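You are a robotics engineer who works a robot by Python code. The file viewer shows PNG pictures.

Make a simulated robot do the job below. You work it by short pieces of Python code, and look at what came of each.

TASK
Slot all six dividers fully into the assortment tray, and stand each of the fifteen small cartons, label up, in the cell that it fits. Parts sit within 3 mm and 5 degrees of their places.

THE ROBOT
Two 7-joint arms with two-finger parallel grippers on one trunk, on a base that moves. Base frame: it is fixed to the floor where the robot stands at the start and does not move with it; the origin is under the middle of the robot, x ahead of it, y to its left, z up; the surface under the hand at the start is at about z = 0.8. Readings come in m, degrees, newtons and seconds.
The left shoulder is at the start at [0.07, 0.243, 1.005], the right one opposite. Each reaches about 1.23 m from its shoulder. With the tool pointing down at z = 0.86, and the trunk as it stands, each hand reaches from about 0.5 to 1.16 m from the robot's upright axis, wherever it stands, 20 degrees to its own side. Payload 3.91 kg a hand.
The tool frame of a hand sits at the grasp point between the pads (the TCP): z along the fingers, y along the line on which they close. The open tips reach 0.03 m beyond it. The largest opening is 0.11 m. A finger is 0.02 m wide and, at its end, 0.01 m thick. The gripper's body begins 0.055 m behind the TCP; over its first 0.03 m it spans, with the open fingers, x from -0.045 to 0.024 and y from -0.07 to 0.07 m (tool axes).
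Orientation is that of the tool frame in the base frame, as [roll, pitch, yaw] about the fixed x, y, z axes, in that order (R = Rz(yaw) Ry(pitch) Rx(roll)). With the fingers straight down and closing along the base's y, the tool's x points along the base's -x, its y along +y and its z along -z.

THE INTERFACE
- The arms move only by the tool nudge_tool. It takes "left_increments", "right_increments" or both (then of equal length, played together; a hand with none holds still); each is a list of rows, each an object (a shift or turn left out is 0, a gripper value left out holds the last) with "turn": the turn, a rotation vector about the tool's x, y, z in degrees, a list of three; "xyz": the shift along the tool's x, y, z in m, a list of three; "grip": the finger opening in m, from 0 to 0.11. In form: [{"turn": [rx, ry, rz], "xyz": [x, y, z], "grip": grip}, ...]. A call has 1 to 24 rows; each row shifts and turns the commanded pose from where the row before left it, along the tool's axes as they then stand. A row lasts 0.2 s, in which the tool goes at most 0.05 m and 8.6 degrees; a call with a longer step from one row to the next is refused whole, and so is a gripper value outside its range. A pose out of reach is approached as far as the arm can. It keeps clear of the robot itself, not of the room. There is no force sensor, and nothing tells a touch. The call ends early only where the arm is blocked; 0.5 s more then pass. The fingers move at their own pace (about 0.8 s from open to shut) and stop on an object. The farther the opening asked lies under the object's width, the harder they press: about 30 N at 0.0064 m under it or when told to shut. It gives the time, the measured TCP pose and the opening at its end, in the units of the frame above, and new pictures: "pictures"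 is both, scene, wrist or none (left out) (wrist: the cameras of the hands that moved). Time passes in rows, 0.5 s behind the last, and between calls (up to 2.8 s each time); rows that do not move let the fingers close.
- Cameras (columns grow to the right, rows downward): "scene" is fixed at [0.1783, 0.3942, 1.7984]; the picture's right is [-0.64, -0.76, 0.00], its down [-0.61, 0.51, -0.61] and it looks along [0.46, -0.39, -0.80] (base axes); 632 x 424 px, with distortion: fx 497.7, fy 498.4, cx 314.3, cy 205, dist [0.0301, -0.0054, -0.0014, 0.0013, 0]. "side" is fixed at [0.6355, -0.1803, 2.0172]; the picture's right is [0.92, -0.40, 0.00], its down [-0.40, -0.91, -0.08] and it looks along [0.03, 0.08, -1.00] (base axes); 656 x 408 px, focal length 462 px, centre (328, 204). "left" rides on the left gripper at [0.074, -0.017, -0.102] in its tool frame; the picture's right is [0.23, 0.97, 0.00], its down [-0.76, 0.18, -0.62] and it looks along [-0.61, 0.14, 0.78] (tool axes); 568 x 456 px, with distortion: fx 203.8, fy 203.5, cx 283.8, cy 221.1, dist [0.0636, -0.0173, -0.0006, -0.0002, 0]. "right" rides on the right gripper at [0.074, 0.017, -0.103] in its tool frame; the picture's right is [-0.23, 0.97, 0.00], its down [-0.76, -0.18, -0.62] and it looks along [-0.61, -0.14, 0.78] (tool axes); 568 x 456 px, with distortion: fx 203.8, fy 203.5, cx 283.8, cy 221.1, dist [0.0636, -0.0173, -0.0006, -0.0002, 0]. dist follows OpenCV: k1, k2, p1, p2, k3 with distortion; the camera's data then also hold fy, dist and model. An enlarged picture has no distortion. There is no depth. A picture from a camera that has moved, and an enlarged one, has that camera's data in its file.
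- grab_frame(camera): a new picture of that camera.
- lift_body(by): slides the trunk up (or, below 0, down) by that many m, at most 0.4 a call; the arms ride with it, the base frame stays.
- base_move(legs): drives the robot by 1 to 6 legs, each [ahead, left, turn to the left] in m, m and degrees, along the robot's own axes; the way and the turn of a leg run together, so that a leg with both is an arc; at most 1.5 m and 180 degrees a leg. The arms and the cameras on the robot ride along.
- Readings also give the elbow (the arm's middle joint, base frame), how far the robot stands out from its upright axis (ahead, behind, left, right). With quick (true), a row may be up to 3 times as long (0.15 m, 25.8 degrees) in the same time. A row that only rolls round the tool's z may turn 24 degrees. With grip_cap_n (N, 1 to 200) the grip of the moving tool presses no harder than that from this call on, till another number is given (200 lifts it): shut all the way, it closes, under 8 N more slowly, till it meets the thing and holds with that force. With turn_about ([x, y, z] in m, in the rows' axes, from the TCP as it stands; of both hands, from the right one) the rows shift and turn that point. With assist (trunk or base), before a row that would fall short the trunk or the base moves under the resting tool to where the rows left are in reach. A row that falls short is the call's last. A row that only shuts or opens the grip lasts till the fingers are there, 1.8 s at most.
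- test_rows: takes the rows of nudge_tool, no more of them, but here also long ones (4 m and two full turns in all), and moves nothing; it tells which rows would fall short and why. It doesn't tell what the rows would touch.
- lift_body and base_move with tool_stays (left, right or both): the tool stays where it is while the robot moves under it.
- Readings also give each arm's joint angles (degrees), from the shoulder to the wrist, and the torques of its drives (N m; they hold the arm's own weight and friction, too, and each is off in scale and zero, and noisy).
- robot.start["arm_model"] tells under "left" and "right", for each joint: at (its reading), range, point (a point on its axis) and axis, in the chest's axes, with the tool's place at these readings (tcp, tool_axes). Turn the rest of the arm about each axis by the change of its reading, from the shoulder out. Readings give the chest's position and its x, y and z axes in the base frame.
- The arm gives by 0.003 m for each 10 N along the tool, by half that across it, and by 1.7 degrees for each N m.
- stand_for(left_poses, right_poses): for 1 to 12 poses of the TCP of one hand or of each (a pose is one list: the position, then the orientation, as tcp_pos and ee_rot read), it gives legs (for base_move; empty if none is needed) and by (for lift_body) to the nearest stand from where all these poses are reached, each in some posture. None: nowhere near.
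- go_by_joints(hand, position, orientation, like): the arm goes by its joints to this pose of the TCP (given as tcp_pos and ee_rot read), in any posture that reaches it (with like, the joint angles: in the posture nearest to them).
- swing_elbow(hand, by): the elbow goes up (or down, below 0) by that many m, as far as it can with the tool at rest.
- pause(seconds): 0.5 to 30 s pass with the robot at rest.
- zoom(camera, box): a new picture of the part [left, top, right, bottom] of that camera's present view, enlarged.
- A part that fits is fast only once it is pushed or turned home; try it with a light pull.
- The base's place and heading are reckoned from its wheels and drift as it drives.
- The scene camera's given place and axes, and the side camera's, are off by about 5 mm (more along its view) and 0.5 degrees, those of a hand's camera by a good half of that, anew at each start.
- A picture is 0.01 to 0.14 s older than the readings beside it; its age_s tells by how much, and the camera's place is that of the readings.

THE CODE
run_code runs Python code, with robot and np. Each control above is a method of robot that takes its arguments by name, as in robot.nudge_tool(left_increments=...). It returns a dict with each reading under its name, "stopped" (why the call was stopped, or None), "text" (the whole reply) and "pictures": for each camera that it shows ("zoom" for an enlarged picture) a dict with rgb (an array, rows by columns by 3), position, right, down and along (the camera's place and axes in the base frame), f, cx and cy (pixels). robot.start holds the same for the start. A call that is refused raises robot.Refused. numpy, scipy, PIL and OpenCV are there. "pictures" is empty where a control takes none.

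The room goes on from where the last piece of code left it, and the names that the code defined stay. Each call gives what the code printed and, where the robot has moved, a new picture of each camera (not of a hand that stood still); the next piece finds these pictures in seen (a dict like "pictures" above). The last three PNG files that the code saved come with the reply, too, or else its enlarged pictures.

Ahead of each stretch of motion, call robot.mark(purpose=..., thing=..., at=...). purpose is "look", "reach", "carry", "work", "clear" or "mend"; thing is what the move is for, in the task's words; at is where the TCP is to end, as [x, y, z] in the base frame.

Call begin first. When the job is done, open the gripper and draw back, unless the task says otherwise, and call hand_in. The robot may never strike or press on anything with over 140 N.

Request:
begin()

```text
The code runs in /workdir/runs/start0.
clock: 0.0
left_tcp_pos: [0.8344, 0.2449, 1.0567]
left_ee_rot: [179.9, -0.1, 180.0]
left_opening: 0.1098
left_joint angles: [92.2, 40.1, -65.8, 89.1, 91.1, -115.4, 49.5]
left_joint torques: [48.75, -1.03, 19.0, -1.06, -0.09, -0.5, 0.01]
left_elbow: [0.5066, 0.5646, 1.0359]
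right_tcp_pos: [0.6242, -0.3969, 1.117]
right_ee_rot: [179.9, 0.0, -180.0]
right_opening: 0.11
right_joint angles: [-13.3, 129.1, 27.0, 112.1, 128.4, -83.7, 34.1]
right_joint torques: [24.92, 27.21, 11.85, -9.31, -0.14, 0.14, -0.28]
right_elbow: [0.1845, -0.6521, 1.3418]
trunk travel left (down, up): [-0.45, 0.49]
robot x, y, heading: [-0.0019, 0.0009, 0.2]
stands out: [0.901, 0.27, 0.661, 0.754]
chest position: [0.0092, -0.0009, 1.0042]
chest axes: [[1.0, 0.0, -0.0086], [0.0, 1.0, 0.0009], [0.0086, -0.0009, 1.0]]
at 0 s; pictures: scene, right, left, side
```

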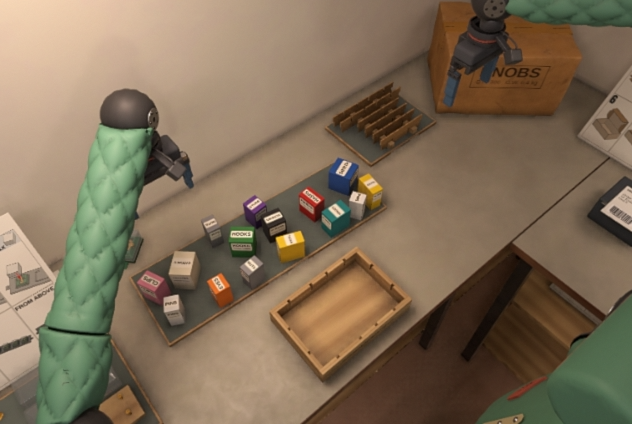

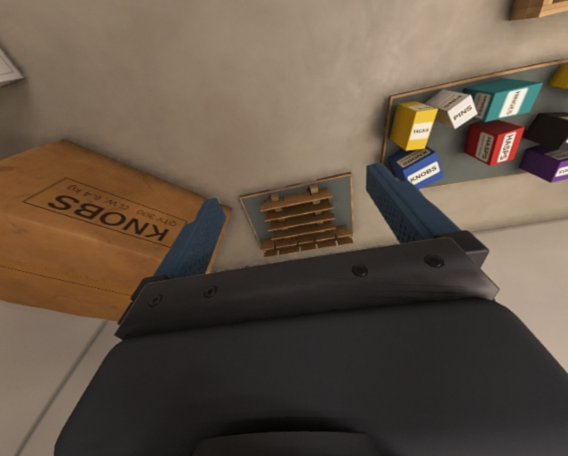

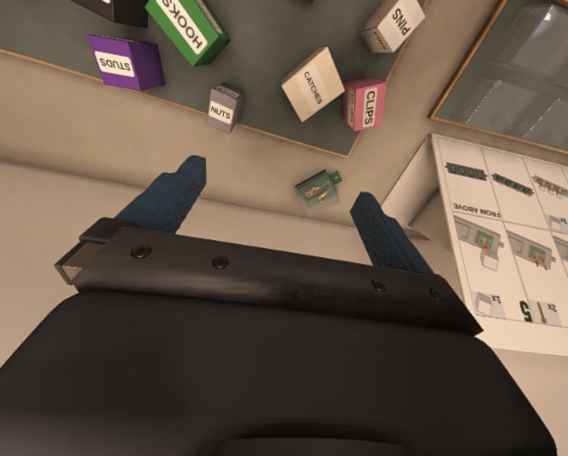

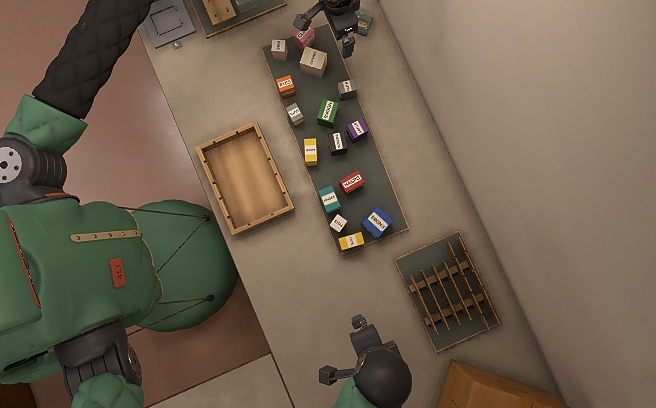

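```python
import numpy as np, cv2, json, pickle
from PIL import Image
print(robot.start.keys())
for k,v in robot.start['pictures'].items():
    print(k,{a:b for a,b in v.items() if a!='rgb'})
print(robot.start['arm_model'])
Z={}
def zoom(cam,box,name):
    r=robot.zoom(camera=cam,box=box)
    p=r['pictures']['zoom']
    Z[name]=p
    Image.fromarray(p['rgb']).save(name+'.png')
    print(name,p['rgb'].shape,{a:b for a,b in p.items() if a!='rgb'})
    return p
zoom('side',[180,110,310,245],'s_tray')
zoom('side',[380,220,515,360],'s_rack')
zoom('scene',[310,70,450,175],'c_rack')
```

```text
dict_keys(['stopped', 'text', 'clock', 'left_tcp_pos', 'left_ee_rot', 'left_opening', 'left_joint angles', 'left_joint torques', 'left_elbow', 'right_tcp_pos', 'right_ee_rot', 'right_opening', 'right_joint angles', 'right_joint torques', 'right_elbow', 'trunk travel left (down, up)', 'robot x, y, heading', 'stands out', 'chest position', 'chest axes', 'pictures', 'arm_model'])
scene {'position': array([0.1783, 0.3942, 1.7984]), 'right': array([-0.6448, -0.7644,  0.    ]), 'down': array([-0.6085,  0.5133, -0.6052]), 'along': array([ 0.4626, -0.3902, -0.7961]), 'f': 497.7, 'cx': 314.3, 'cy': 205.0, 'fy': 498.4, 'dist': array([ 0.0301, -0.0054, -0.0014,  0.0013,  0.    ]), 'model': 'radial', 'age_s': 0.081}
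right {'position': array([ 0.5511, -0.3808,  1.2203]), 'right': array([2.272e-01, 9.739e-01, 9.000e-04]), 'down': array([ 0.7626, -0.1785,  0.6218]), 'along': array([ 0.6057, -0.1405, -0.7832]), 'f': 203.8, 'cx': 283.8, 'cy': 221.1, 'fy': 203.5, 'dist': array([ 0.0636, -0.0173, -0.0006, -0.0002,  0.    ]), 'model': 'radial', 'age_s': 0.074}
left {'position': array([0.7613, 0.2271, 1.1588]), 'right': array([-2.267e-01,  9.740e-01,  1.000e-04]), 'down': array([0.7625, 0.1775, 0.6221]), 'along': array([ 0.6059,  0.141 , -0.7829]), 'f': 203.8, 'cx': 283.8, 'cy': 221.1, 'fy': 203.5, 'dist': array([ 0.0636, -0.0173, -0.0006, -0.0002,  0.    ]), 'model': 'radial', 'age_s': 0.083}
side {'position': array([ 0.6355, -0.1803,  2.0172]), 'right': array([ 0.9173, -0.3981,  0.    ]), 'down': array([-0.3967, -0.9142, -0.0832]), 'along': array([ 0.0331,  0.0763, -0.9965]), 'f': 462.0, 'cx': 328.0, 'cy': 204.0, 'age_s': 0.083}
{'left': {'at': [92.22, 40.06, -65.8, 89.06, 91.06, -115.38, 49.55], 'range': [[-66.0, 170.0], [-23.0, 147.0], [-147.0, 147.0], [2.0, 144.0], [-164.0, 164.0], [-115.0, 115.0], [-172.0, 172.0]], 'point': [[0.0613, 0.1568, 0.0011], [0.0613, 0.2434, 0.001], [0.1854, 0.3479, 0.0068], [0.4958, 0.5656, 0.0366], [0.6164, 0.4802, 0.1077], [0.8131, 0.2469, 0.2565], [0.814, 0.2469, 0.2015]], 'axis': [[0.0, -1.0, 0.0009], [-0.0474, 0.0009, 0.9989], [-0.7645, -0.6436, -0.0357], [0.3068, -0.3146, -0.8983], [-0.5794, 0.687, -0.4385], [-0.7606, -0.6491, -0.0119], [-0.0162, 0.0006, 0.9999]], 'slides': [False, False, False, False, False, False, False], 'tcp': [0.8162, 0.2468, 0.0666], 'tool_axes': [[-0.9999, -0.0003, -0.0162], [-0.0003, 1.0, -0.0006], [0.0162, -0.0006, -0.9999]]}, 'right': {'at': [-13.31, 129.1, 27.01, 112.1, 128.35, -83.7, 34.09], 'range': [[-66.0, 170.0], [-23.0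, 147.0], [-147.0, 147.0], [2.0, 144.0], [-164.0, 164.0], [-115.0, 115.0], [-172.0, 172.0]], 'point': [[0.0613, -0.1549, 0.0014], [0.0613, -0.2416, 0.0015], [0.084, -0.3674, 0.1014], [0.1721, -0.6503, 0.3398], [0.3219, -0.584, 0.3476], [0.6019, -0.3948, 0.3149], [0.6028, -0.3949, 0.2599]], 'axis': [[0.0, -1.0, 0.0009], [-0.9751, 0.0002, 0.2219], [0.1399, -0.7755, 0.6156], [-0.2895, 0.5625, 0.7744], [0.8247, 0.5573, -0.0965], [0.5606, -0.828, 0.0097], [0.0164, -0.0006, -0.9999]], 'slides': [False, False, False, False, False, False, False], 'tcp': [0.605, -0.3949, 0.1249], 'tool_axes': [[-0.9999, -0.0002, -0.0164], [-0.0002, 1.0, -0.0006], [0.0164, -0.0006, -0.9999]]}}
s_tray (408, 656, 3) {'position': array([ 0.6355, -0.1803,  2.0172]), 'right': array([ 0.9173, -0.3981,  0.    ]), 'down': array([-0.3967, -0.9142, -0.0832]), 'along': array([ 0.0331,  0.0763, -0.9965]), 'f': 1396.1, 'cx': 578.8, 'cy': 284.1, 'age_s': 0.083}
s_rack (408, 656, 3) {'position': array([ 0.6355, -0.1803,  2.0172]), 'right': array([ 0.9173, -0.3981,  0.    ]), 'down': array([-0.3967, -0.9142, -0.0832]), 'along': array([ 0.0331,  0.0763, -0.9965]), 'f': 1346.3, 'cx': -20.3, 'cy': -46.6, 'age_s': 0.083}
c_rack (421, 632, 3) {'position': array([0.1783, 0.3942, 1.7984]), 'right': array([-0.6448, -0.7644,  0.    ]), 'down': array([-0.6085,  0.5133, -0.6052]), 'along': array([ 0.4626, -0.3902, -0.7961]), 'f': 2004.5, 'cx': 52.3, 'cy': 541.2, 'age_s': 0.081}
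at 0 s; pictures: s_tray.png, s_rack.png, c_rack.png
```

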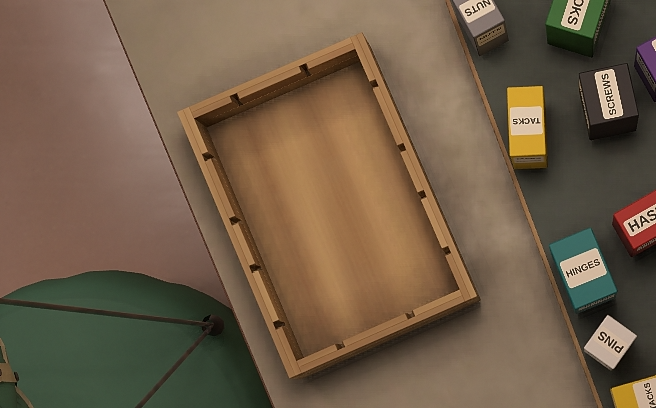

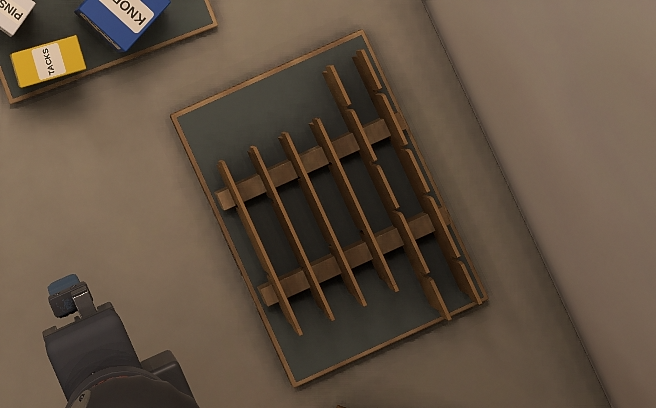

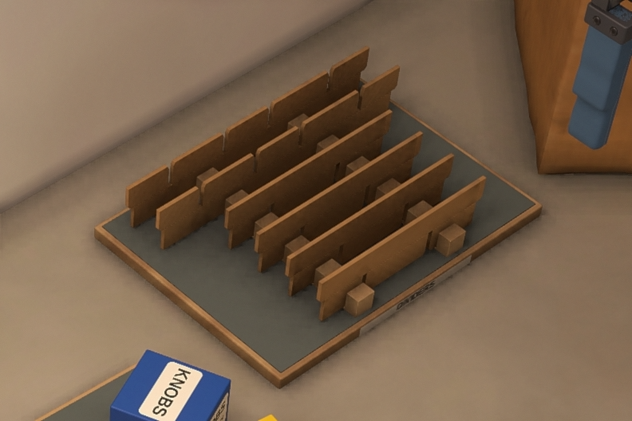

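```python
zoom('scene',[325,78,430,148],'c_rack2')
zoom('scene',[260,240,420,385],'c_tray')
zoom('side',[400,228,510,297],'s_rack_a')
```

```text
c_rack2 (421, 632, 3) {'position': array([0.1783, 0.3942, 1.7984]), 'right': array([-0.6448, -0.7644,  0.    ]), 'down': array([-0.6085,  0.5133, -0.6052]), 'along': array([ 0.4626, -0.3902, -0.7961]), 'f': 3004.4, 'cx': -64.3, 'cy': 763.2, 'age_s': 0.081}
c_tray (421, 632, 3) {'position': array([0.1783, 0.3942, 1.7984]), 'right': array([-0.6448, -0.7644,  0.    ]), 'down': array([-0.6085,  0.5133, -0.6052]), 'along': array([ 0.4626, -0.3902, -0.7961]), 'f': 1451.8, 'cx': 241.3, 'cy': -102.0, 'age_s': 0.081}
s_rack_a (408, 656, 3) {'position': array([ 0.6355, -0.1803,  2.0172]), 'right': array([ 0.9173, -0.3981,  0.    ]), 'down': array([-0.3967, -0.9142, -0.0832]), 'along': array([ 0.0331,  0.0763, -0.9965]), 'f': 2731.6, 'cx': -423.0, 'cy': -141.9, 'age_s': 0.083}
at 0 s; pictures: c_rack2.png, c_tray.png, s_rack_a.png
```

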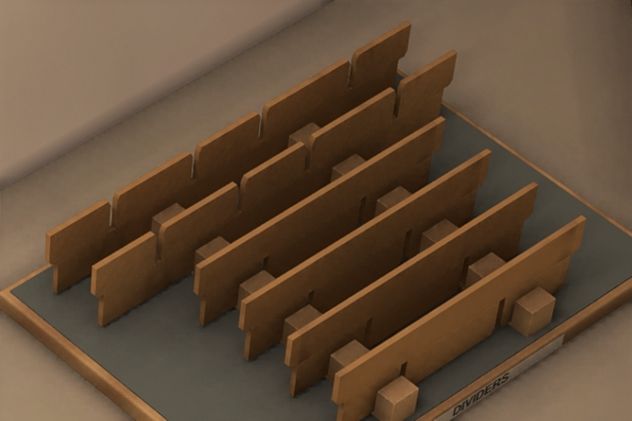

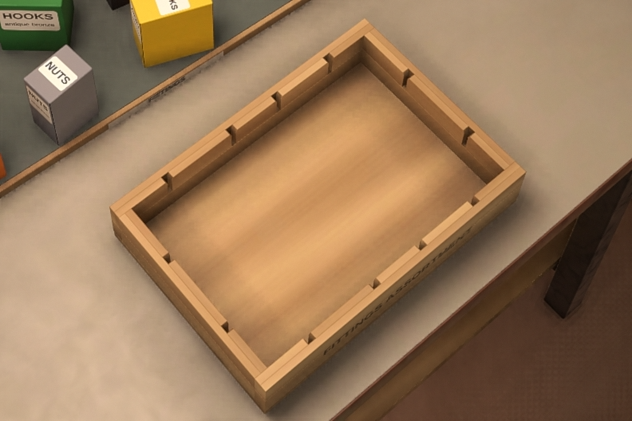

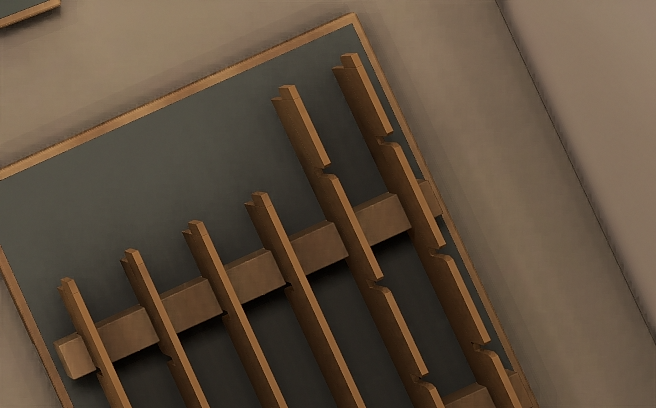

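```python
zoom('right',[235,165,365,265],'r_rack')
zoom('scene',[125,190,305,340],'c_cart1')
zoom('scene',[235,145,395,275],'c_cart2')
```

```text
r_rack (453, 568, 3) {'position': array([ 0.5511, -0.3808,  1.2203]), 'right': array([2.272e-01, 9.739e-01, 9.000e-04]), 'down': array([ 0.7626, -0.1785,  0.6218]), 'along': array([ 0.6057, -0.1405, -0.7832]), 'f': 896.7, 'cx': 213.9, 'cy': 253.0, 'age_s': 0.074}
c_cart1 (421, 632, 3) {'position': array([0.1783, 0.3942, 1.7984]), 'right': array([-0.6448, -0.7644,  0.    ]), 'down': array([-0.6085,  0.5133, -0.6052]), 'along': array([ 0.4626, -0.3902, -0.7961]), 'f': 1400.9, 'cx': 594.7, 'cy': 42.0, 'age_s': 0.081}
c_cart2 (421, 632, 3) {'position': array([0.1783, 0.3942, 1.7984]), 'right': array([-0.6448, -0.7644,  0.    ]), 'down': array([-0.6085,  0.5133, -0.6052]), 'along': array([ 0.4626, -0.3902, -0.7961]), 'f': 1615.4, 'cx': 313.7, 'cy': 194.2, 'age_s': 0.081}
at 0 s; pictures: r_rack.png, c_cart1.png, c_cart2.png
```

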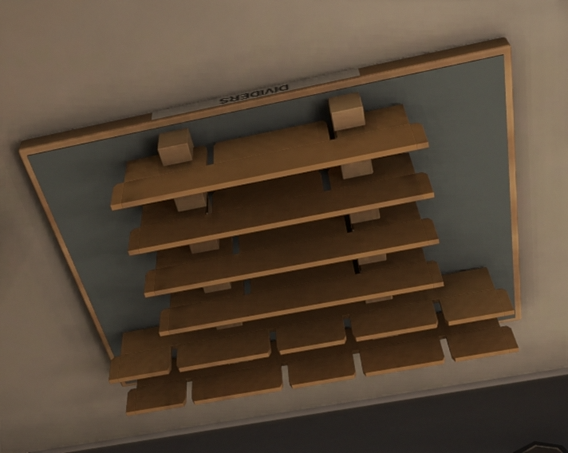

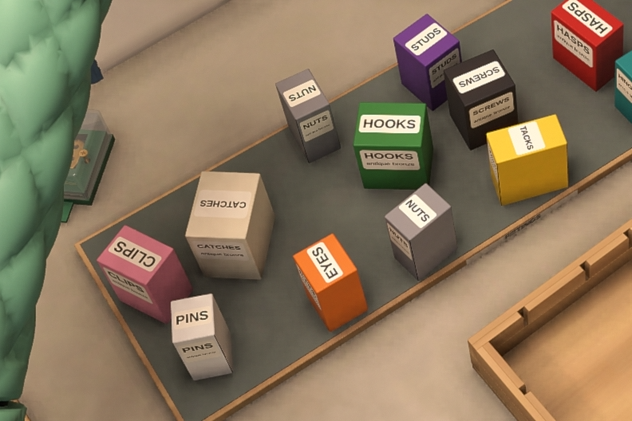

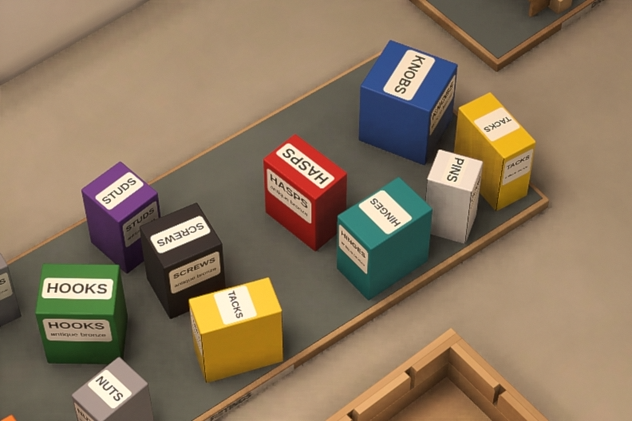

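```python
def mosaic(cam, box, S=6):
    base=robot.start['pictures'][cam]
    H,W=base['rgb'].shape[:2]
    tw,th=W/S,H/S
    f=base['f']*S
    x0,y0,x1,y1=box
    OW,OH=int((x1-x0)*S),int((y1-y0)*S)
    cx=(base['cx']-x0)*S; cy=(base['cy']-y0)*S
    acc=np.zeros((OH,OW,3),np.float32); w=np.zeros((OH,OW),np.float32)
    xs=np.linspace(x0,x1-tw,int(np.ceil((x1-x0-tw)/(tw*0.88)))+1)
    ys=np.linspace(y0,y1-th,int(np.ceil((y1-y0-th)/(th*0.88)))+1)
    for y in ys:
        for x in xs:
            p=robot.zoom(camera=cam,box=[int(round(x)),int(round(y)),int(round(x))+int(tw),int(round(y))+int(th)])['pictures']['zoom']
            s=f/p['f']
            M=np.array([[s,0,cx-s*p['cx']],[0,s,cy-s*p['cy']]])
            h_,w_=p['rgb'].shape[:2]
            wy=np.minimum(np.arange(h_)+1,h_-np.arange(h_))[:,None]; wx=np.minimum(np.arange(w_)+1,w_-np.arange(w_))[None,:]
            ww=(np.minimum(wy,30)*np.minimum(wx,30)).astype(np.float32)
            a=cv2.warpAffine(p['rgb'].astype(np.float32),M,(OW,OH),flags=cv2.INTER_CUBIC,borderMode=cv2.BORDER_REPLICATE)
            b=cv2.warpAffine(ww,M,(OW,OH))
            acc+=a*b[...,None]; w+=b
    img=np.clip(acc/np.maximum(w,1e-6)[...,None],0,255).astype(np.uint8)
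    return dict(rgb=img,position=p['position'],right=p['right'],down=p['down'],along=p['along'],f=f,cx=cx,cy=cy)
import time
t=time.time()
MS=mosaic('side',[185,15,515,365]); print(time.time()-t)
MC=mosaic('scene',[120,70,450,390]); print(time.time()-t)
pickle.dump((MS,MC),open('mos0.pkl','wb'))
Image.fromarray(MS['rgb']).save('MS.png');Image.fromarray(MC['rgb']).save('MC.png')
print(MS['rgb'].shape,MC['rgb'].shape)
```

```text
16.036575078964233
32.46243143081665
(2100, 1980, 3) (1920, 1980, 3)
at 0 s; pictures: MC.png
```

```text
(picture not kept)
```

View /workdir/runs/start0/MS.png

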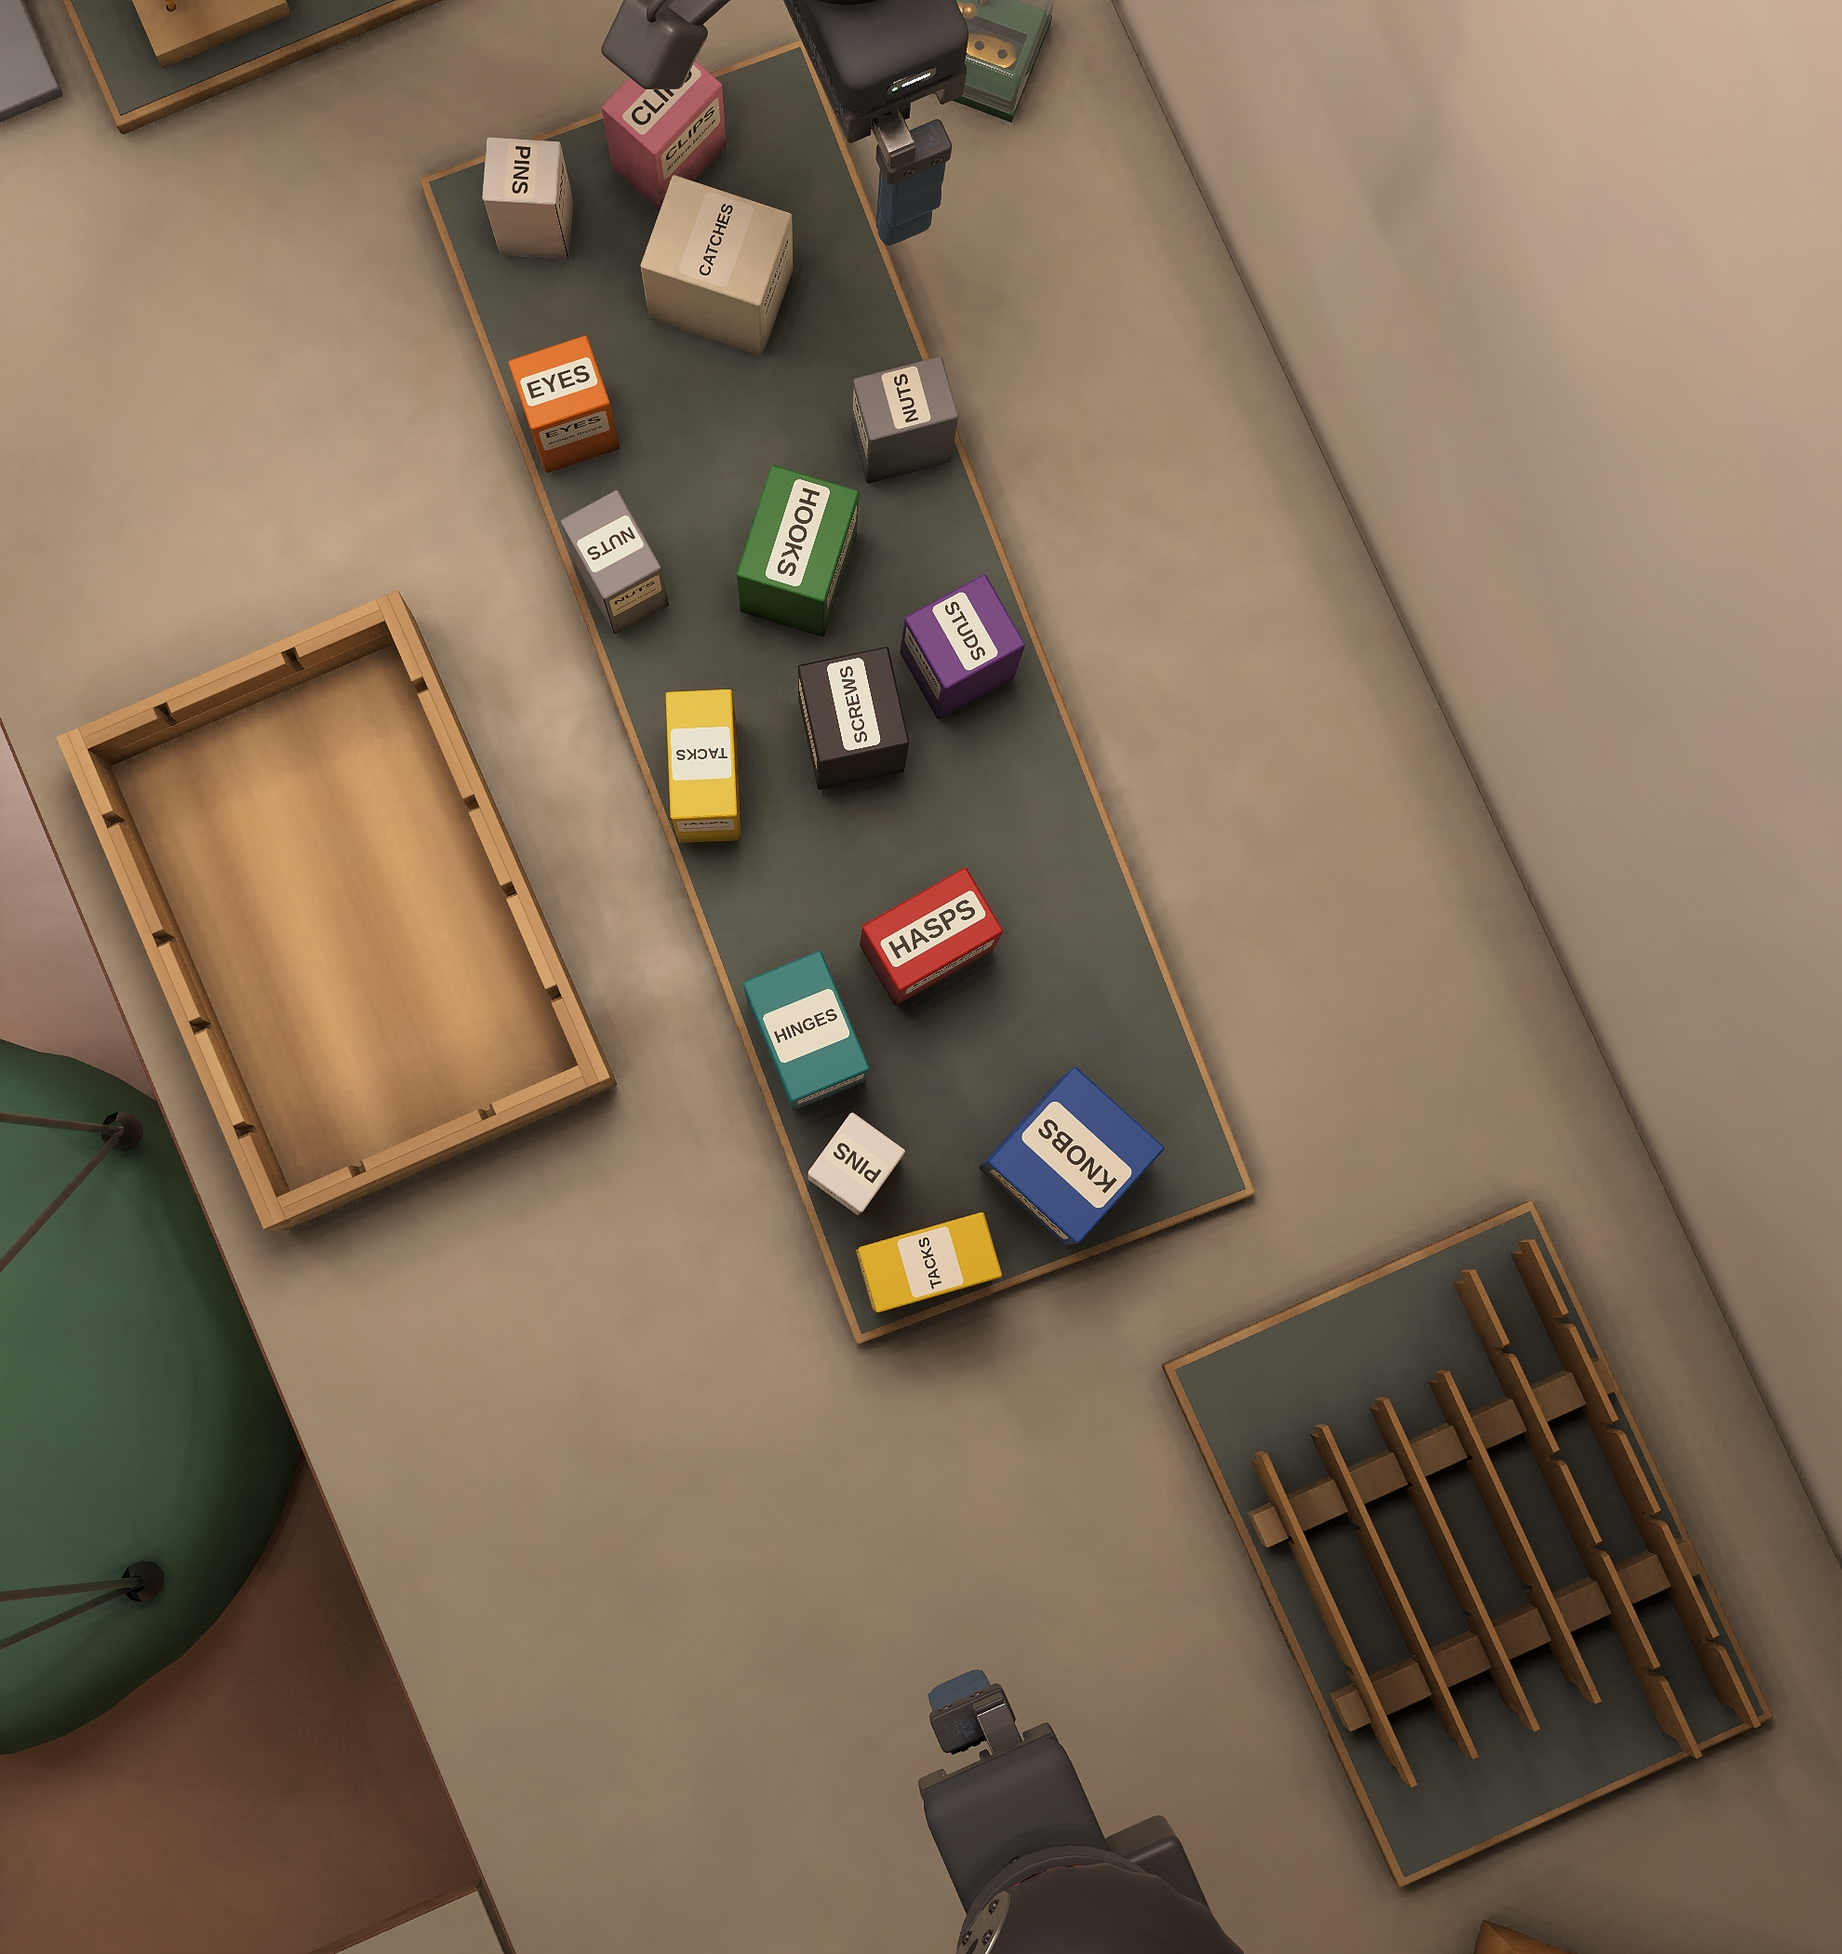

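```python
lib=r'''
import numpy as np, cv2
from scipy.spatial.transform import Rotation as Rot
from scipy.optimize import least_squares
from scipy.ndimage import map_coordinates, gaussian_filter
from PIL import Image
def camR(c):
    R=np.array([c['right'],c['down'],c['along']],float)
    u,s,vt=np.linalg.svd(R); return u@vt
def adj(c,d):
    # d: 6-vector, rot (cam frame) then shift (world)
    R=Rot.from_rotvec(d[:3]).as_matrix()@camR(c)
    o=dict(c); o['right'],o['down'],o['along']=R; o['position']=np.array(c['position'])+d[3:6]; return o
def proj(c,P):
    P=np.atleast_2d(P); q=(P-c['position'])@camR(c).T
    x=q[:,0]/q[:,2]; y=q[:,1]/q[:,2]
    if 'dist' in c and c['dist'] is not None:
        k1,k2,p1,p2,k3=c['dist']; r2=x*x+y*y; g=1+k1*r2+k2*r2*r2+k3*r2**3
        x,y=x*g+2*p1*x*y+p2*(r2+2*x*x), y*g+p1*(r2+2*y*y)+2*p2*x*y
    return np.stack([c['f']*x+c['cx'],c.get('fy',c['f'])*y+c['cy']],1)
def ray(c,uv):
    uv=np.atleast_2d(np.array(uv,float))
    if 'dist' in c and c['dist'] is not None:
        K=np.array([[c['f'],0,c['cx']],[0,c.get('fy',c['f']),c['cy']],[0,0,1]])
        n=cv2.undistortPoints(uv[:,None,:],K,np.array(c['dist']))[:,0]
    else: n=(uv-[c['cx'],c['cy']])/c['f']
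    d=np.c_[n,np.ones(len(n))]@camR(c); return d/np.linalg.norm(d,axis=1)[:,None]
def onz(c,uv,z):
    d=ray(c,uv); t=(z-c['position'][2])/d[:,2]; return c['position']+d*t[:,None]
def tri(obs):
    A=np.zeros((3,3));b=np.zeros(3)
    for c,uv in obs:
        d=ray(c,uv)[0]; M=np.eye(3)-np.outer(d,d); A+=M; b+=M@c['position']
    return np.linalg.solve(A,b)
'''
open('lib1.py','w').write(lib); exec(lib)
np.set_printoptions(precision=4,suppress=True,linewidth=160)
sc=1960/1980; ss=1874/1980
CS={'KNOBS':[(1294,520),(1417,564),(1365,650),(1239,603)],
'TACKS_R':[(1477,616),(1559,705),(1502,735),(1420,643)],
'PINS_R':[(1383,721),(1463,741),(1443,796),(1362,775)],
'HINGES':[(1309,771),(1371,828),(1259,902),(1198,842)],
'HASPS':[(1120,692),(1215,763),(1157,810),(1062,739)],
'TACKS_L':[(1072,955),(1096,1016),(948,1057),(926,995)],
'SCREWS':[(940,818),(986,891),(881,930),(836,856)],
'STUDS':[(800,742),(869,799),(799,853),(729,794)],
'HOOKS':[(657,930),(797,932),(791,1022),(645,1020)],
'NUTS_N':[(798,1101),(850,1148),(764,1218),(712,1169)],
'NUTS_F':[(551,859),(594,933),(523,964),(480,888)],
'EYES':[(602,1207),(652,1282),(568,1330),(518,1253)],
'CATCHES':[(325,1075),(447,1080),(417,1218),(291,1212)],
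'CLIPS':[(163,1189),(264,1238),(207,1314),(104,1262)],
'PINS_L':[(260,1349),(346,1333),(351,1420),(264,1437)]}
SS={'KNOBS':[(1094,1086),(1184,1168),(1096,1264),(1006,1182)],
'TACKS_R':[(1001,1234),(1019,1298),(892,1334),(874,1269)],
'PINS_R':[(867,1132),(921,1169),(877,1232),(823,1194)],
'HINGES':[(835,968),(883,1088),(805,1119),(757,999)],
'HASPS':[(983,884),(1020,947),(914,1006),(878,943)],
'TACKS_L':[(678,704),(744,702),(751,829),(684,832)],
'SCREWS':[(814,676),(904,659),(923,756),(833,773)],
'STUDS':[(1003,585),(1041,656),(959,700),(920,629)],
'HOOKS':[(786,474),(873,500),(838,612),(750,586)],
'NUTS_N':[(628,499),(672,578),(615,610),(571,530)],
'NUTS_F':[(869,383),(959,364),(974,427),(884,447)],
'EYES':[(518,367),(597,342),(620,411),(541,436)],
'CATCHES':[(684,180),(806,217),(775,308),(652,270)],
'CLIPS':[(613,104),(736,84),(669,155)],
'PINS_L':[(495,140),(571,143),(568,207),(491,204)],
'TRAY':[(405,601),(627,1102),(271,1249),(58,750)],
'TRAYI':[(392,633),(591,1084),(288,1214),(90,762)],
'MAT':[(428,183),(1276,1215),(872,1367)],
'RACK':[(1183,1389),(1560,1222),(1425,1919)]}
CS['TRAY']=[(1405,1047),(1733,1360),(1203,1806),(886,1434)]
CS['TRAYI']=[(1404,1082),(1694,1359),(1207,1760),(931,1438)]
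CS['MAT']=[(298,1630),(1584,813)]
CS['RACK']=[(1490,564),(1217,341),(1876,307)]
pairs=[]
for k in CS:
    a=np.array(CS[k])/sc; b=np.array(SS[k])/ss
    z=0.81 if k in('MAT','RACK') else 0.86
    A=onz(MC,a,z);B=onz(MS,b,z)
    if len(A)==len(B): A=A-A.mean(0)+B.mean(0)
    D=np.linalg.norm(A[:,None]-B[None],axis=2)
    out=[]
    if len(A)<=len(B): idx=[(i,D[i].argmin()) for i in range(len(A))]
    else: idx=[(D[:,j].argmin(),j) for j in range(len(B))]
    for i,j in idx:
        P=tri([(MC,a[i]),(MS,b[j])]); pairs.append((k,a[i],b[j],P))
        out.append(np.r_[P,np.linalg.norm(proj(MC,P)-a[i])])
    print(k); print(np.array(out))
```

```text
KNOBS
[[ 0.8008 -0.1998  0.8695 16.8511]
 [ 0.7486 -0.2226  0.8694 16.7653]
 [ 0.7274 -0.174   0.8696 16.0168]
 [ 0.7797 -0.151   0.8703 15.8704]]
TACKS_R
[[ 0.712  -0.2227  0.8681 16.6278]
 [ 0.6552 -0.2146  0.8691 15.8539]
 [ 0.6591 -0.1858  0.8693 16.6981]
 [ 0.716  -0.1941  0.869  16.5995]]
PINS_R
[[ 0.6954 -0.1541  0.8694 16.8985]
 [ 0.6668 -0.1716  0.8697 16.5878]
 [ 0.652  -0.1468  0.869  16.2315]
 [ 0.6805 -0.1296  0.8688 16.0884]]
HINGES
[[ 0.6949 -0.1146  0.8697 15.2848]
 [ 0.6579 -0.1136  0.8705 16.1005]
 [ 0.6596 -0.0567  0.8704 16.2749]
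 [ 0.6967 -0.0577  0.87   15.7761]]
HASPS
[[ 0.7746 -0.0821  0.871  16.6694]
 [ 0.7214 -0.0874  0.8717 16.4678]
 [ 0.7184 -0.0552  0.871  15.5563]
 [ 0.7714 -0.0497  0.8697 15.9055]]
TACKS_L
[[ 0.6872  0.0136  0.87   16.5696]
 [ 0.6597  0.0243  0.8704 16.2915]
 [ 0.6801  0.0779  0.8717 15.6394]
 [ 0.7074  0.0672  0.8713 15.2537]]
SCREWS
[[ 0.7699  0.0129  0.8721 15.9627]
 [ 0.7301  0.0214  0.8732 16.8065]
 [ 0.7397  0.0642  0.876  16.4494]
 [ 0.7796  0.0558  0.8745 15.5366]]
STUDS
[[ 0.8357  0.0328  0.8731 16.1065]
 [ 0.7944  0.0292  0.8737 16.038 ]
 [ 0.7915  0.0655  0.8728 16.4489]
 [ 0.8335  0.0692  0.8718 16.2603]]
HOOKS
[[ 0.7964  0.1278  0.8726 14.9324]
 [ 0.7617  0.0875  0.872  15.359 ]
 [ 0.7302  0.1136  0.8723 16.7278]
 [ 0.7656  0.1543  0.8722 15.1669]]
NUTS_N
[[ 0.7004  0.1313  0.8717 15.222 ]
 [ 0.6717  0.1284  0.8718 14.1629]
 [ 0.6679  0.1692  0.8727 14.6255]
 [ 0.6966  0.1719  0.8725 15.1326]]
NUTS_F
[[ 0.8511  0.1403  0.8725 15.1337]
 [ 0.8102  0.1474  0.8738 15.7667]
 [ 0.8154  0.1763  0.8747 17.06  ]
 [ 0.8564  0.169   0.8734 15.3333]]
EYES
[[ 0.7093  0.2106  0.8719 14.7701]
 [ 0.6725  0.214   0.8726 14.7033]
 [ 0.6754  0.2469  0.8733 14.8538]
 [ 0.7124  0.2436  0.8727 14.5275]]
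CATCHES
[[ 0.8207  0.2582  0.8739 15.9782]
 [ 0.7909  0.2252  0.8729 17.2722]
 [ 0.7477  0.2638  0.873  15.8894]
 [ 0.7778  0.2965  0.8737 14.1668]]
CLIPS
[[ 0.7614  0.3402  0.875  18.0414]
 [ 0.8163  0.3273  0.8739 16.9509]
 [ 0.7757  0.3095  0.8732 16.3403]]
PINS_L
[[ 0.7377  0.3322  0.8738 15.5177]
 [ 0.7249  0.3062  0.872  15.3851]
 [ 0.6942  0.3215  0.873  13.4017]
 [ 0.7072  0.3475  0.8742 14.1303]]
TRAY
[[ 0.5889 -0.0718  0.836  13.7428]
 [ 0.4161 -0.0693  0.8387 16.2893]
 [ 0.4158  0.1786  0.8418 13.1449]
 [ 0.5866  0.1788  0.8413 14.1846]]
TRAYI
[[ 0.5767 -0.0586  0.8395 15.8402]
 [ 0.4273 -0.0587  0.8369 21.5285]
 [ 0.4267  0.1677  0.841  13.7716]
 [ 0.5754  0.1676  0.841  14.1719]]
MAT
[[ 0.6739  0.3716  0.8072 14.4343]
 [ 0.642  -0.2268  0.7994 15.6461]]
RACK
[[ 0.7689 -0.2934  0.801  15.9746]
 [ 0.9596 -0.2938  0.7996 17.8077]
 [ 0.7717 -0.5568  0.7959 17.1744]]
at 0 s; pictures: none, as the robot has not moved
```

```python
def mosaic(cam, box, S=6):
    base=robot.start['pictures'][cam]
    H,W=base['rgb'].shape[:2]
    tw,th=int(W/S),int(H/S)
    f=base['f']*S
    x0,y0,x1,y1=box
    x1=max(x1,x0+tw); y1=max(y1,y0+th)
    OW,OH=int((x1-x0)*S),int((y1-y0)*S)
    cx=(base['cx']-x0)*S; cy=(base['cy']-y0)*S
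    acc=np.zeros((OH,OW,3),np.float32); w=np.zeros((OH,OW),np.float32)
    xs=np.linspace(x0,x1-tw,int(np.ceil((x1-x0-tw)/(tw*0.88)))+1)
    ys=np.linspace(y0,y1-th,int(np.ceil((y1-y0-th)/(th*0.88)))+1)
    for y in ys:
        for x in xs:
            p=robot.zoom(camera=cam,box=[int(round(x)),int(round(y)),int(round(x))+tw,int(round(y))+th])['pictures']['zoom']
            s=f/p['f']
            M=np.array([[s,0,cx-s*p['cx']],[0,s,cy-s*p['cy']]])
            h_,w_=p['rgb'].shape[:2]
            wy=np.minimum(np.arange(h_)+1,h_-np.arange(h_))[:,None]; wx=np.minimum(np.arange(w_)+1,w_-np.arange(w_))[None,:]
            ww=(np.minimum(wy,30)*np.minimum(wx,30)).astype(np.float32)
            a=cv2.warpAffine(p['rgb'].astype(np.float32),M,(OW,OH),flags=cv2.INTER_CUBIC,borderMode=cv2.BORDER_REPLICATE)
            b=cv2.warpAffine(ww,M,(OW,OH))
            acc+=a*b[...,None]; w+=b
    img=np.clip(acc/np.maximum(w,1e-6)[...,None],0,255).astype(np.uint8)
    return dict(rgb=img,position=p['position'],right=p['right'],down=p['down'],along=p['along'],f=f,cx=cx,cy=cy,cam=cam)
MS['cam']='side';MC['cam']='scene'
ML0=mosaic('left',[40,0,450,260],4)
MR0=mosaic('right',[150,0,568,290],4)
Image.fromarray(ML0['rgb']).save('ML0.png');Image.fromarray(MR0['rgb']).save('MR0.png')
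print(ML0['rgb'].shape,MR0['rgb'].shape)
```

```text
(1040, 1640, 3) (1160, 1672, 3)
at 0 s; pictures: ML0.png, MR0.png
```

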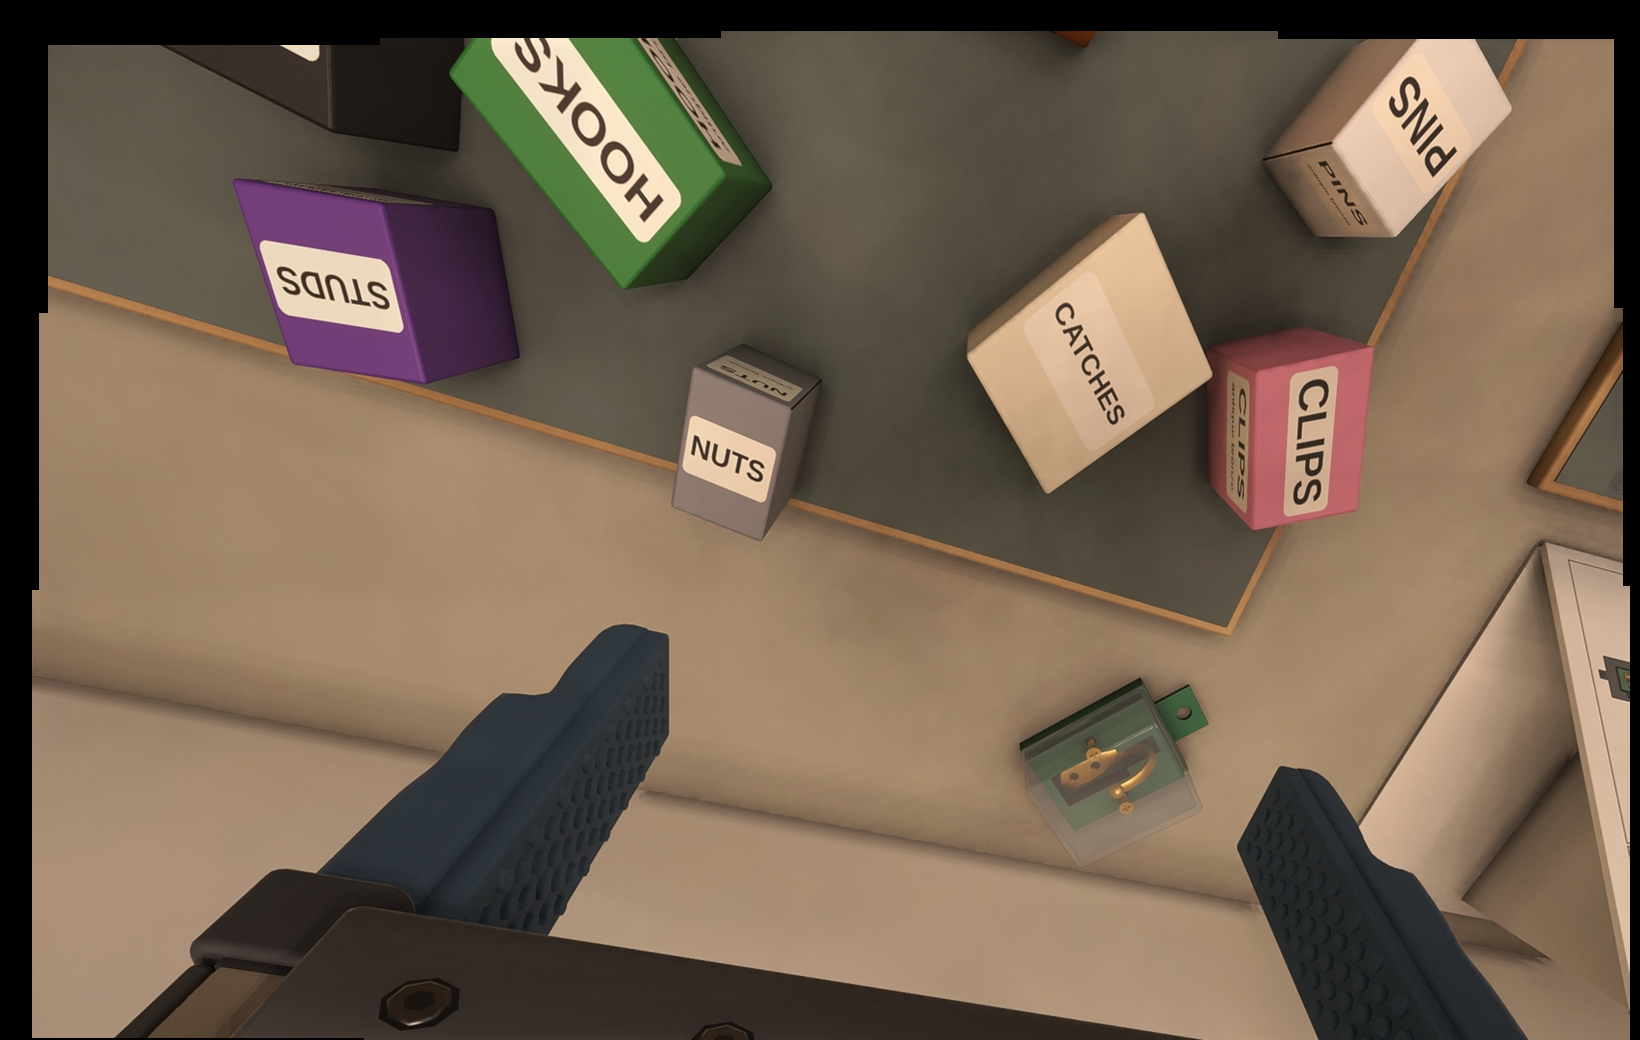

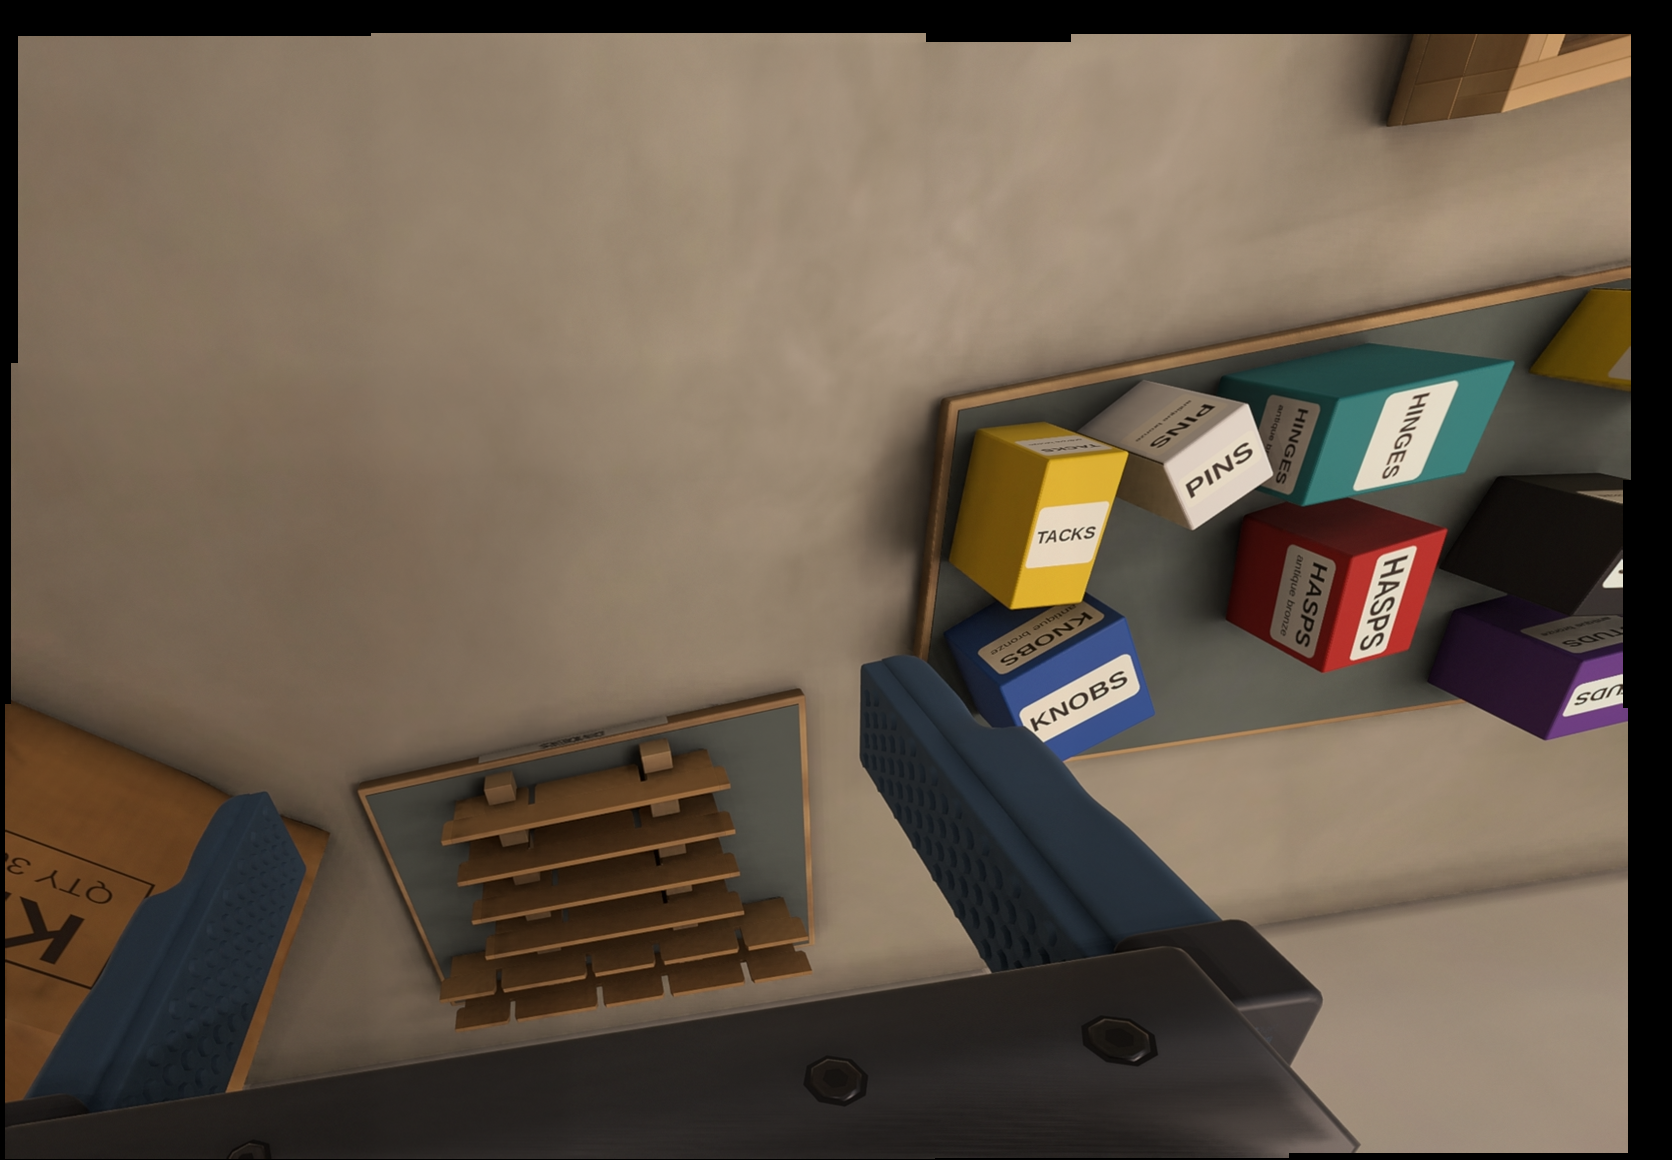

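```python
lib=r'''
def adjc(c,d):
    R0=camR(c); R=Rot.from_rotvec(d[:3]).as_matrix()@R0
    o=dict(c); o['right'],o['down'],o['along']=R; o['position']=np.array(c['position'])+R0.T@d[3:6]; return o
'''
open('lib1.py','a').write(lib); exec(lib)
HL={'STUDS':[(233,179),(383,205),(426,383),(291,363)],'NUTS_F':[(693,367),(791,409),(761,540),(672,506)],'CATCHES':[(967,355),(1144,213),(1212,374),(1047,493)],'CLIPS':[(1255,375),(1374,347),(1357,510),(1254,530)],'HOOKS':[(450,73),(624,289),(722,174)],'PINS_L':[(1331,143),(1395,237),(1512,108)]}
HR={'TACKS_R':[(1047,459),(1128,452),(1082,602),(1012,609)],'PINS_R':[(1164,462),(1247,404),(1273,478),(1193,529)],'HINGES':[(1339,390),(1515,361),(1466,472),(1303,505)],'HASPS':[(1351,557),(1447,528),(1410,649),(1322,671)],'KNOBS':[(1002,686),(1128,618),(1155,713)],'RACK':[(802,689),(358,786),(815,942)]}
pts=np.array([p[3] for p in pairs]); obs=[]
for i,p in enumerate(pairs):
    obs+= [(0,i,p[1]),(1,i,p[2])]
for ci,c,H in((2,ML0,HL),(3,MR0,HR)):
    for k in H:
        for uv in H[k]:
            ids=[i for i,p in enumerate(pairs) if p[0]==k]
            d=np.linalg.norm(proj(c,pts[ids])-uv,axis=1)
            if d.min()<70: obs.append((ci,ids[d.argmin()],np.array(uv,float)))
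            else: print('no match',k,uv,d.min())
cams=[MC,MS,ML0,MR0]
iscart=np.array([p[0] not in('TRAY','TRAYI','MAT','RACK') for p in pairs])
sig=np.array([[.005]*3+[.003,.003,.006]]*2+[[.003]*3+[.0017]*3]*2)
def res(x):
    D=x[:24].reshape(4,6);zt=x[24];P=x[25:].reshape(-1,3)
    r=[(D/sig).ravel(),(P[iscart,2]-zt)/0.0002]
    for ci in range(4):
        c=adjc(cams[ci],D[ci]); o=[q for q in obs if q[0]==ci]
        r.append(((proj(c,P[[q[1] for q in o]])-np.array([q[2] for q in o]))/1.5).ravel())
    return np.concatenate(r)
s=least_squares(res,np.r_[np.zeros(24),0.87,pts.ravel()],loss='soft_l1',x_scale=0.001)
D0=s.x[:24].reshape(4,6);P0=s.x[25:].reshape(-1,3);print(D0,s.x[24],np.sqrt(np.mean(s.fun**2)))
C=np.linalg.inv(s.jac.T@s.jac);print(np.sqrt(np.diag(C))[:31])
for k in CS:
    Q=P0[[i for i,p in enumerate(pairs) if p[0]==k]]
    print(k,Q.mean(0),np.linalg.norm(Q-np.roll(Q,1,0),axis=1))
    if k in('TRAY','TRAYI','MAT','RACK'):print(Q)
```

```text
no match CLIPS (1357, 510) 126.85243728140678
[[-0.0013  0.0084  0.0067 -0.0024 -0.0004  0.0011]
 [-0.0006  0.0047  0.0002  0.0005 -0.0017  0.0048]
 [ 0.0011 -0.0012  0.0003 -0.0006  0.0006  0.0007]
 [-0.001   0.0016  0.0025 -0.0009 -0.0014 -0.0022]] 0.877396941980296 0.6461791843447119
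[0.0019 0.0021 0.002  0.0025 0.0022 0.0035 0.0021 0.0026 0.0022 0.0027 0.0026 0.0034 0.0031 0.0025 0.0022 0.0016 0.0015 0.0017 0.0026 0.0025 0.0026 0.0018
 0.0017 0.0019 0.0021 0.0019 0.0017 0.0021 0.0018 0.0016 0.0021]
KNOBS [ 0.7647 -0.1778  0.8774] [0.0525 0.0564 0.0525 0.0564]
TACKS_R [ 0.6869 -0.1955  0.8774] [0.0285 0.0568 0.029  0.0568]
PINS_R [ 0.6749 -0.1424  0.8774] [0.0284 0.0332 0.0286 0.0332]
HINGES [ 0.6782 -0.0782  0.8774] [0.0565 0.0371 0.0565 0.0367]
HASPS [ 0.7469 -0.0611  0.8774] [0.0329 0.0525 0.0327 0.0526]
TACKS_L [0.684  0.0521 0.8774] [0.0569 0.0292 0.057  0.029 ]
SCREWS [0.7555 0.0452 0.8774] [0.0438 0.0402 0.0437 0.0405]
STUDS [0.8139 0.0561 0.8774] [0.0369 0.041  0.0368 0.041 ]
HOOKS [0.7632 0.127  0.8774] [0.0403 0.0531 0.0403 0.0535]
NUTS_N [0.6843 0.1558 0.8774] [0.0405 0.0285 0.0407 0.0286]
NUTS_F [0.8328 0.1647 0.8774] [0.0289 0.0408 0.0291 0.041 ]
EYES [0.6922 0.234  0.8774] [0.0331 0.0366 0.0329 0.0368]
CATCHES [0.7835 0.2666 0.8774] [0.057  0.0449 0.0572 0.0443]
CLIPS [0.7835 0.3309 0.8774] [0.0335 0.0558 0.0442]
PINS_L [0.7153 0.3319 0.8774] [0.0332 0.0293 0.0336 0.0293]
TRAY [0.5036 0.0596 0.8474] [0.2485 0.1712 0.2456 0.1695]
[[ 0.5904 -0.0647  0.8444]
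 [ 0.4192 -0.0631  0.8479]
 [ 0.4176  0.1825  0.8496]
 [ 0.5871  0.1837  0.8477]]
TRAYI [0.5032 0.0596 0.8469] [0.2244 0.1484 0.2259 0.1476]
[[ 0.5783 -0.0518  0.8475]
 [ 0.43   -0.054   0.8438]
 [ 0.4284  0.1718  0.8487]
 [ 0.576   0.1725  0.8475]]
MAT [0.6583 0.0793 0.8107] [0.5944 0.5944]
[[ 0.673   0.3761  0.8122]
 [ 0.6437 -0.2176  0.8091]]
RACK [ 0.8336 -0.3691  0.8084] [0.2581 0.1887 0.3191]
[[ 0.7697 -0.2835  0.8084]
 [ 0.9584 -0.2821  0.8086]
 [ 0.7726 -0.5416  0.8082]]
at 0 s; pictures: none, as the robot has not moved
```

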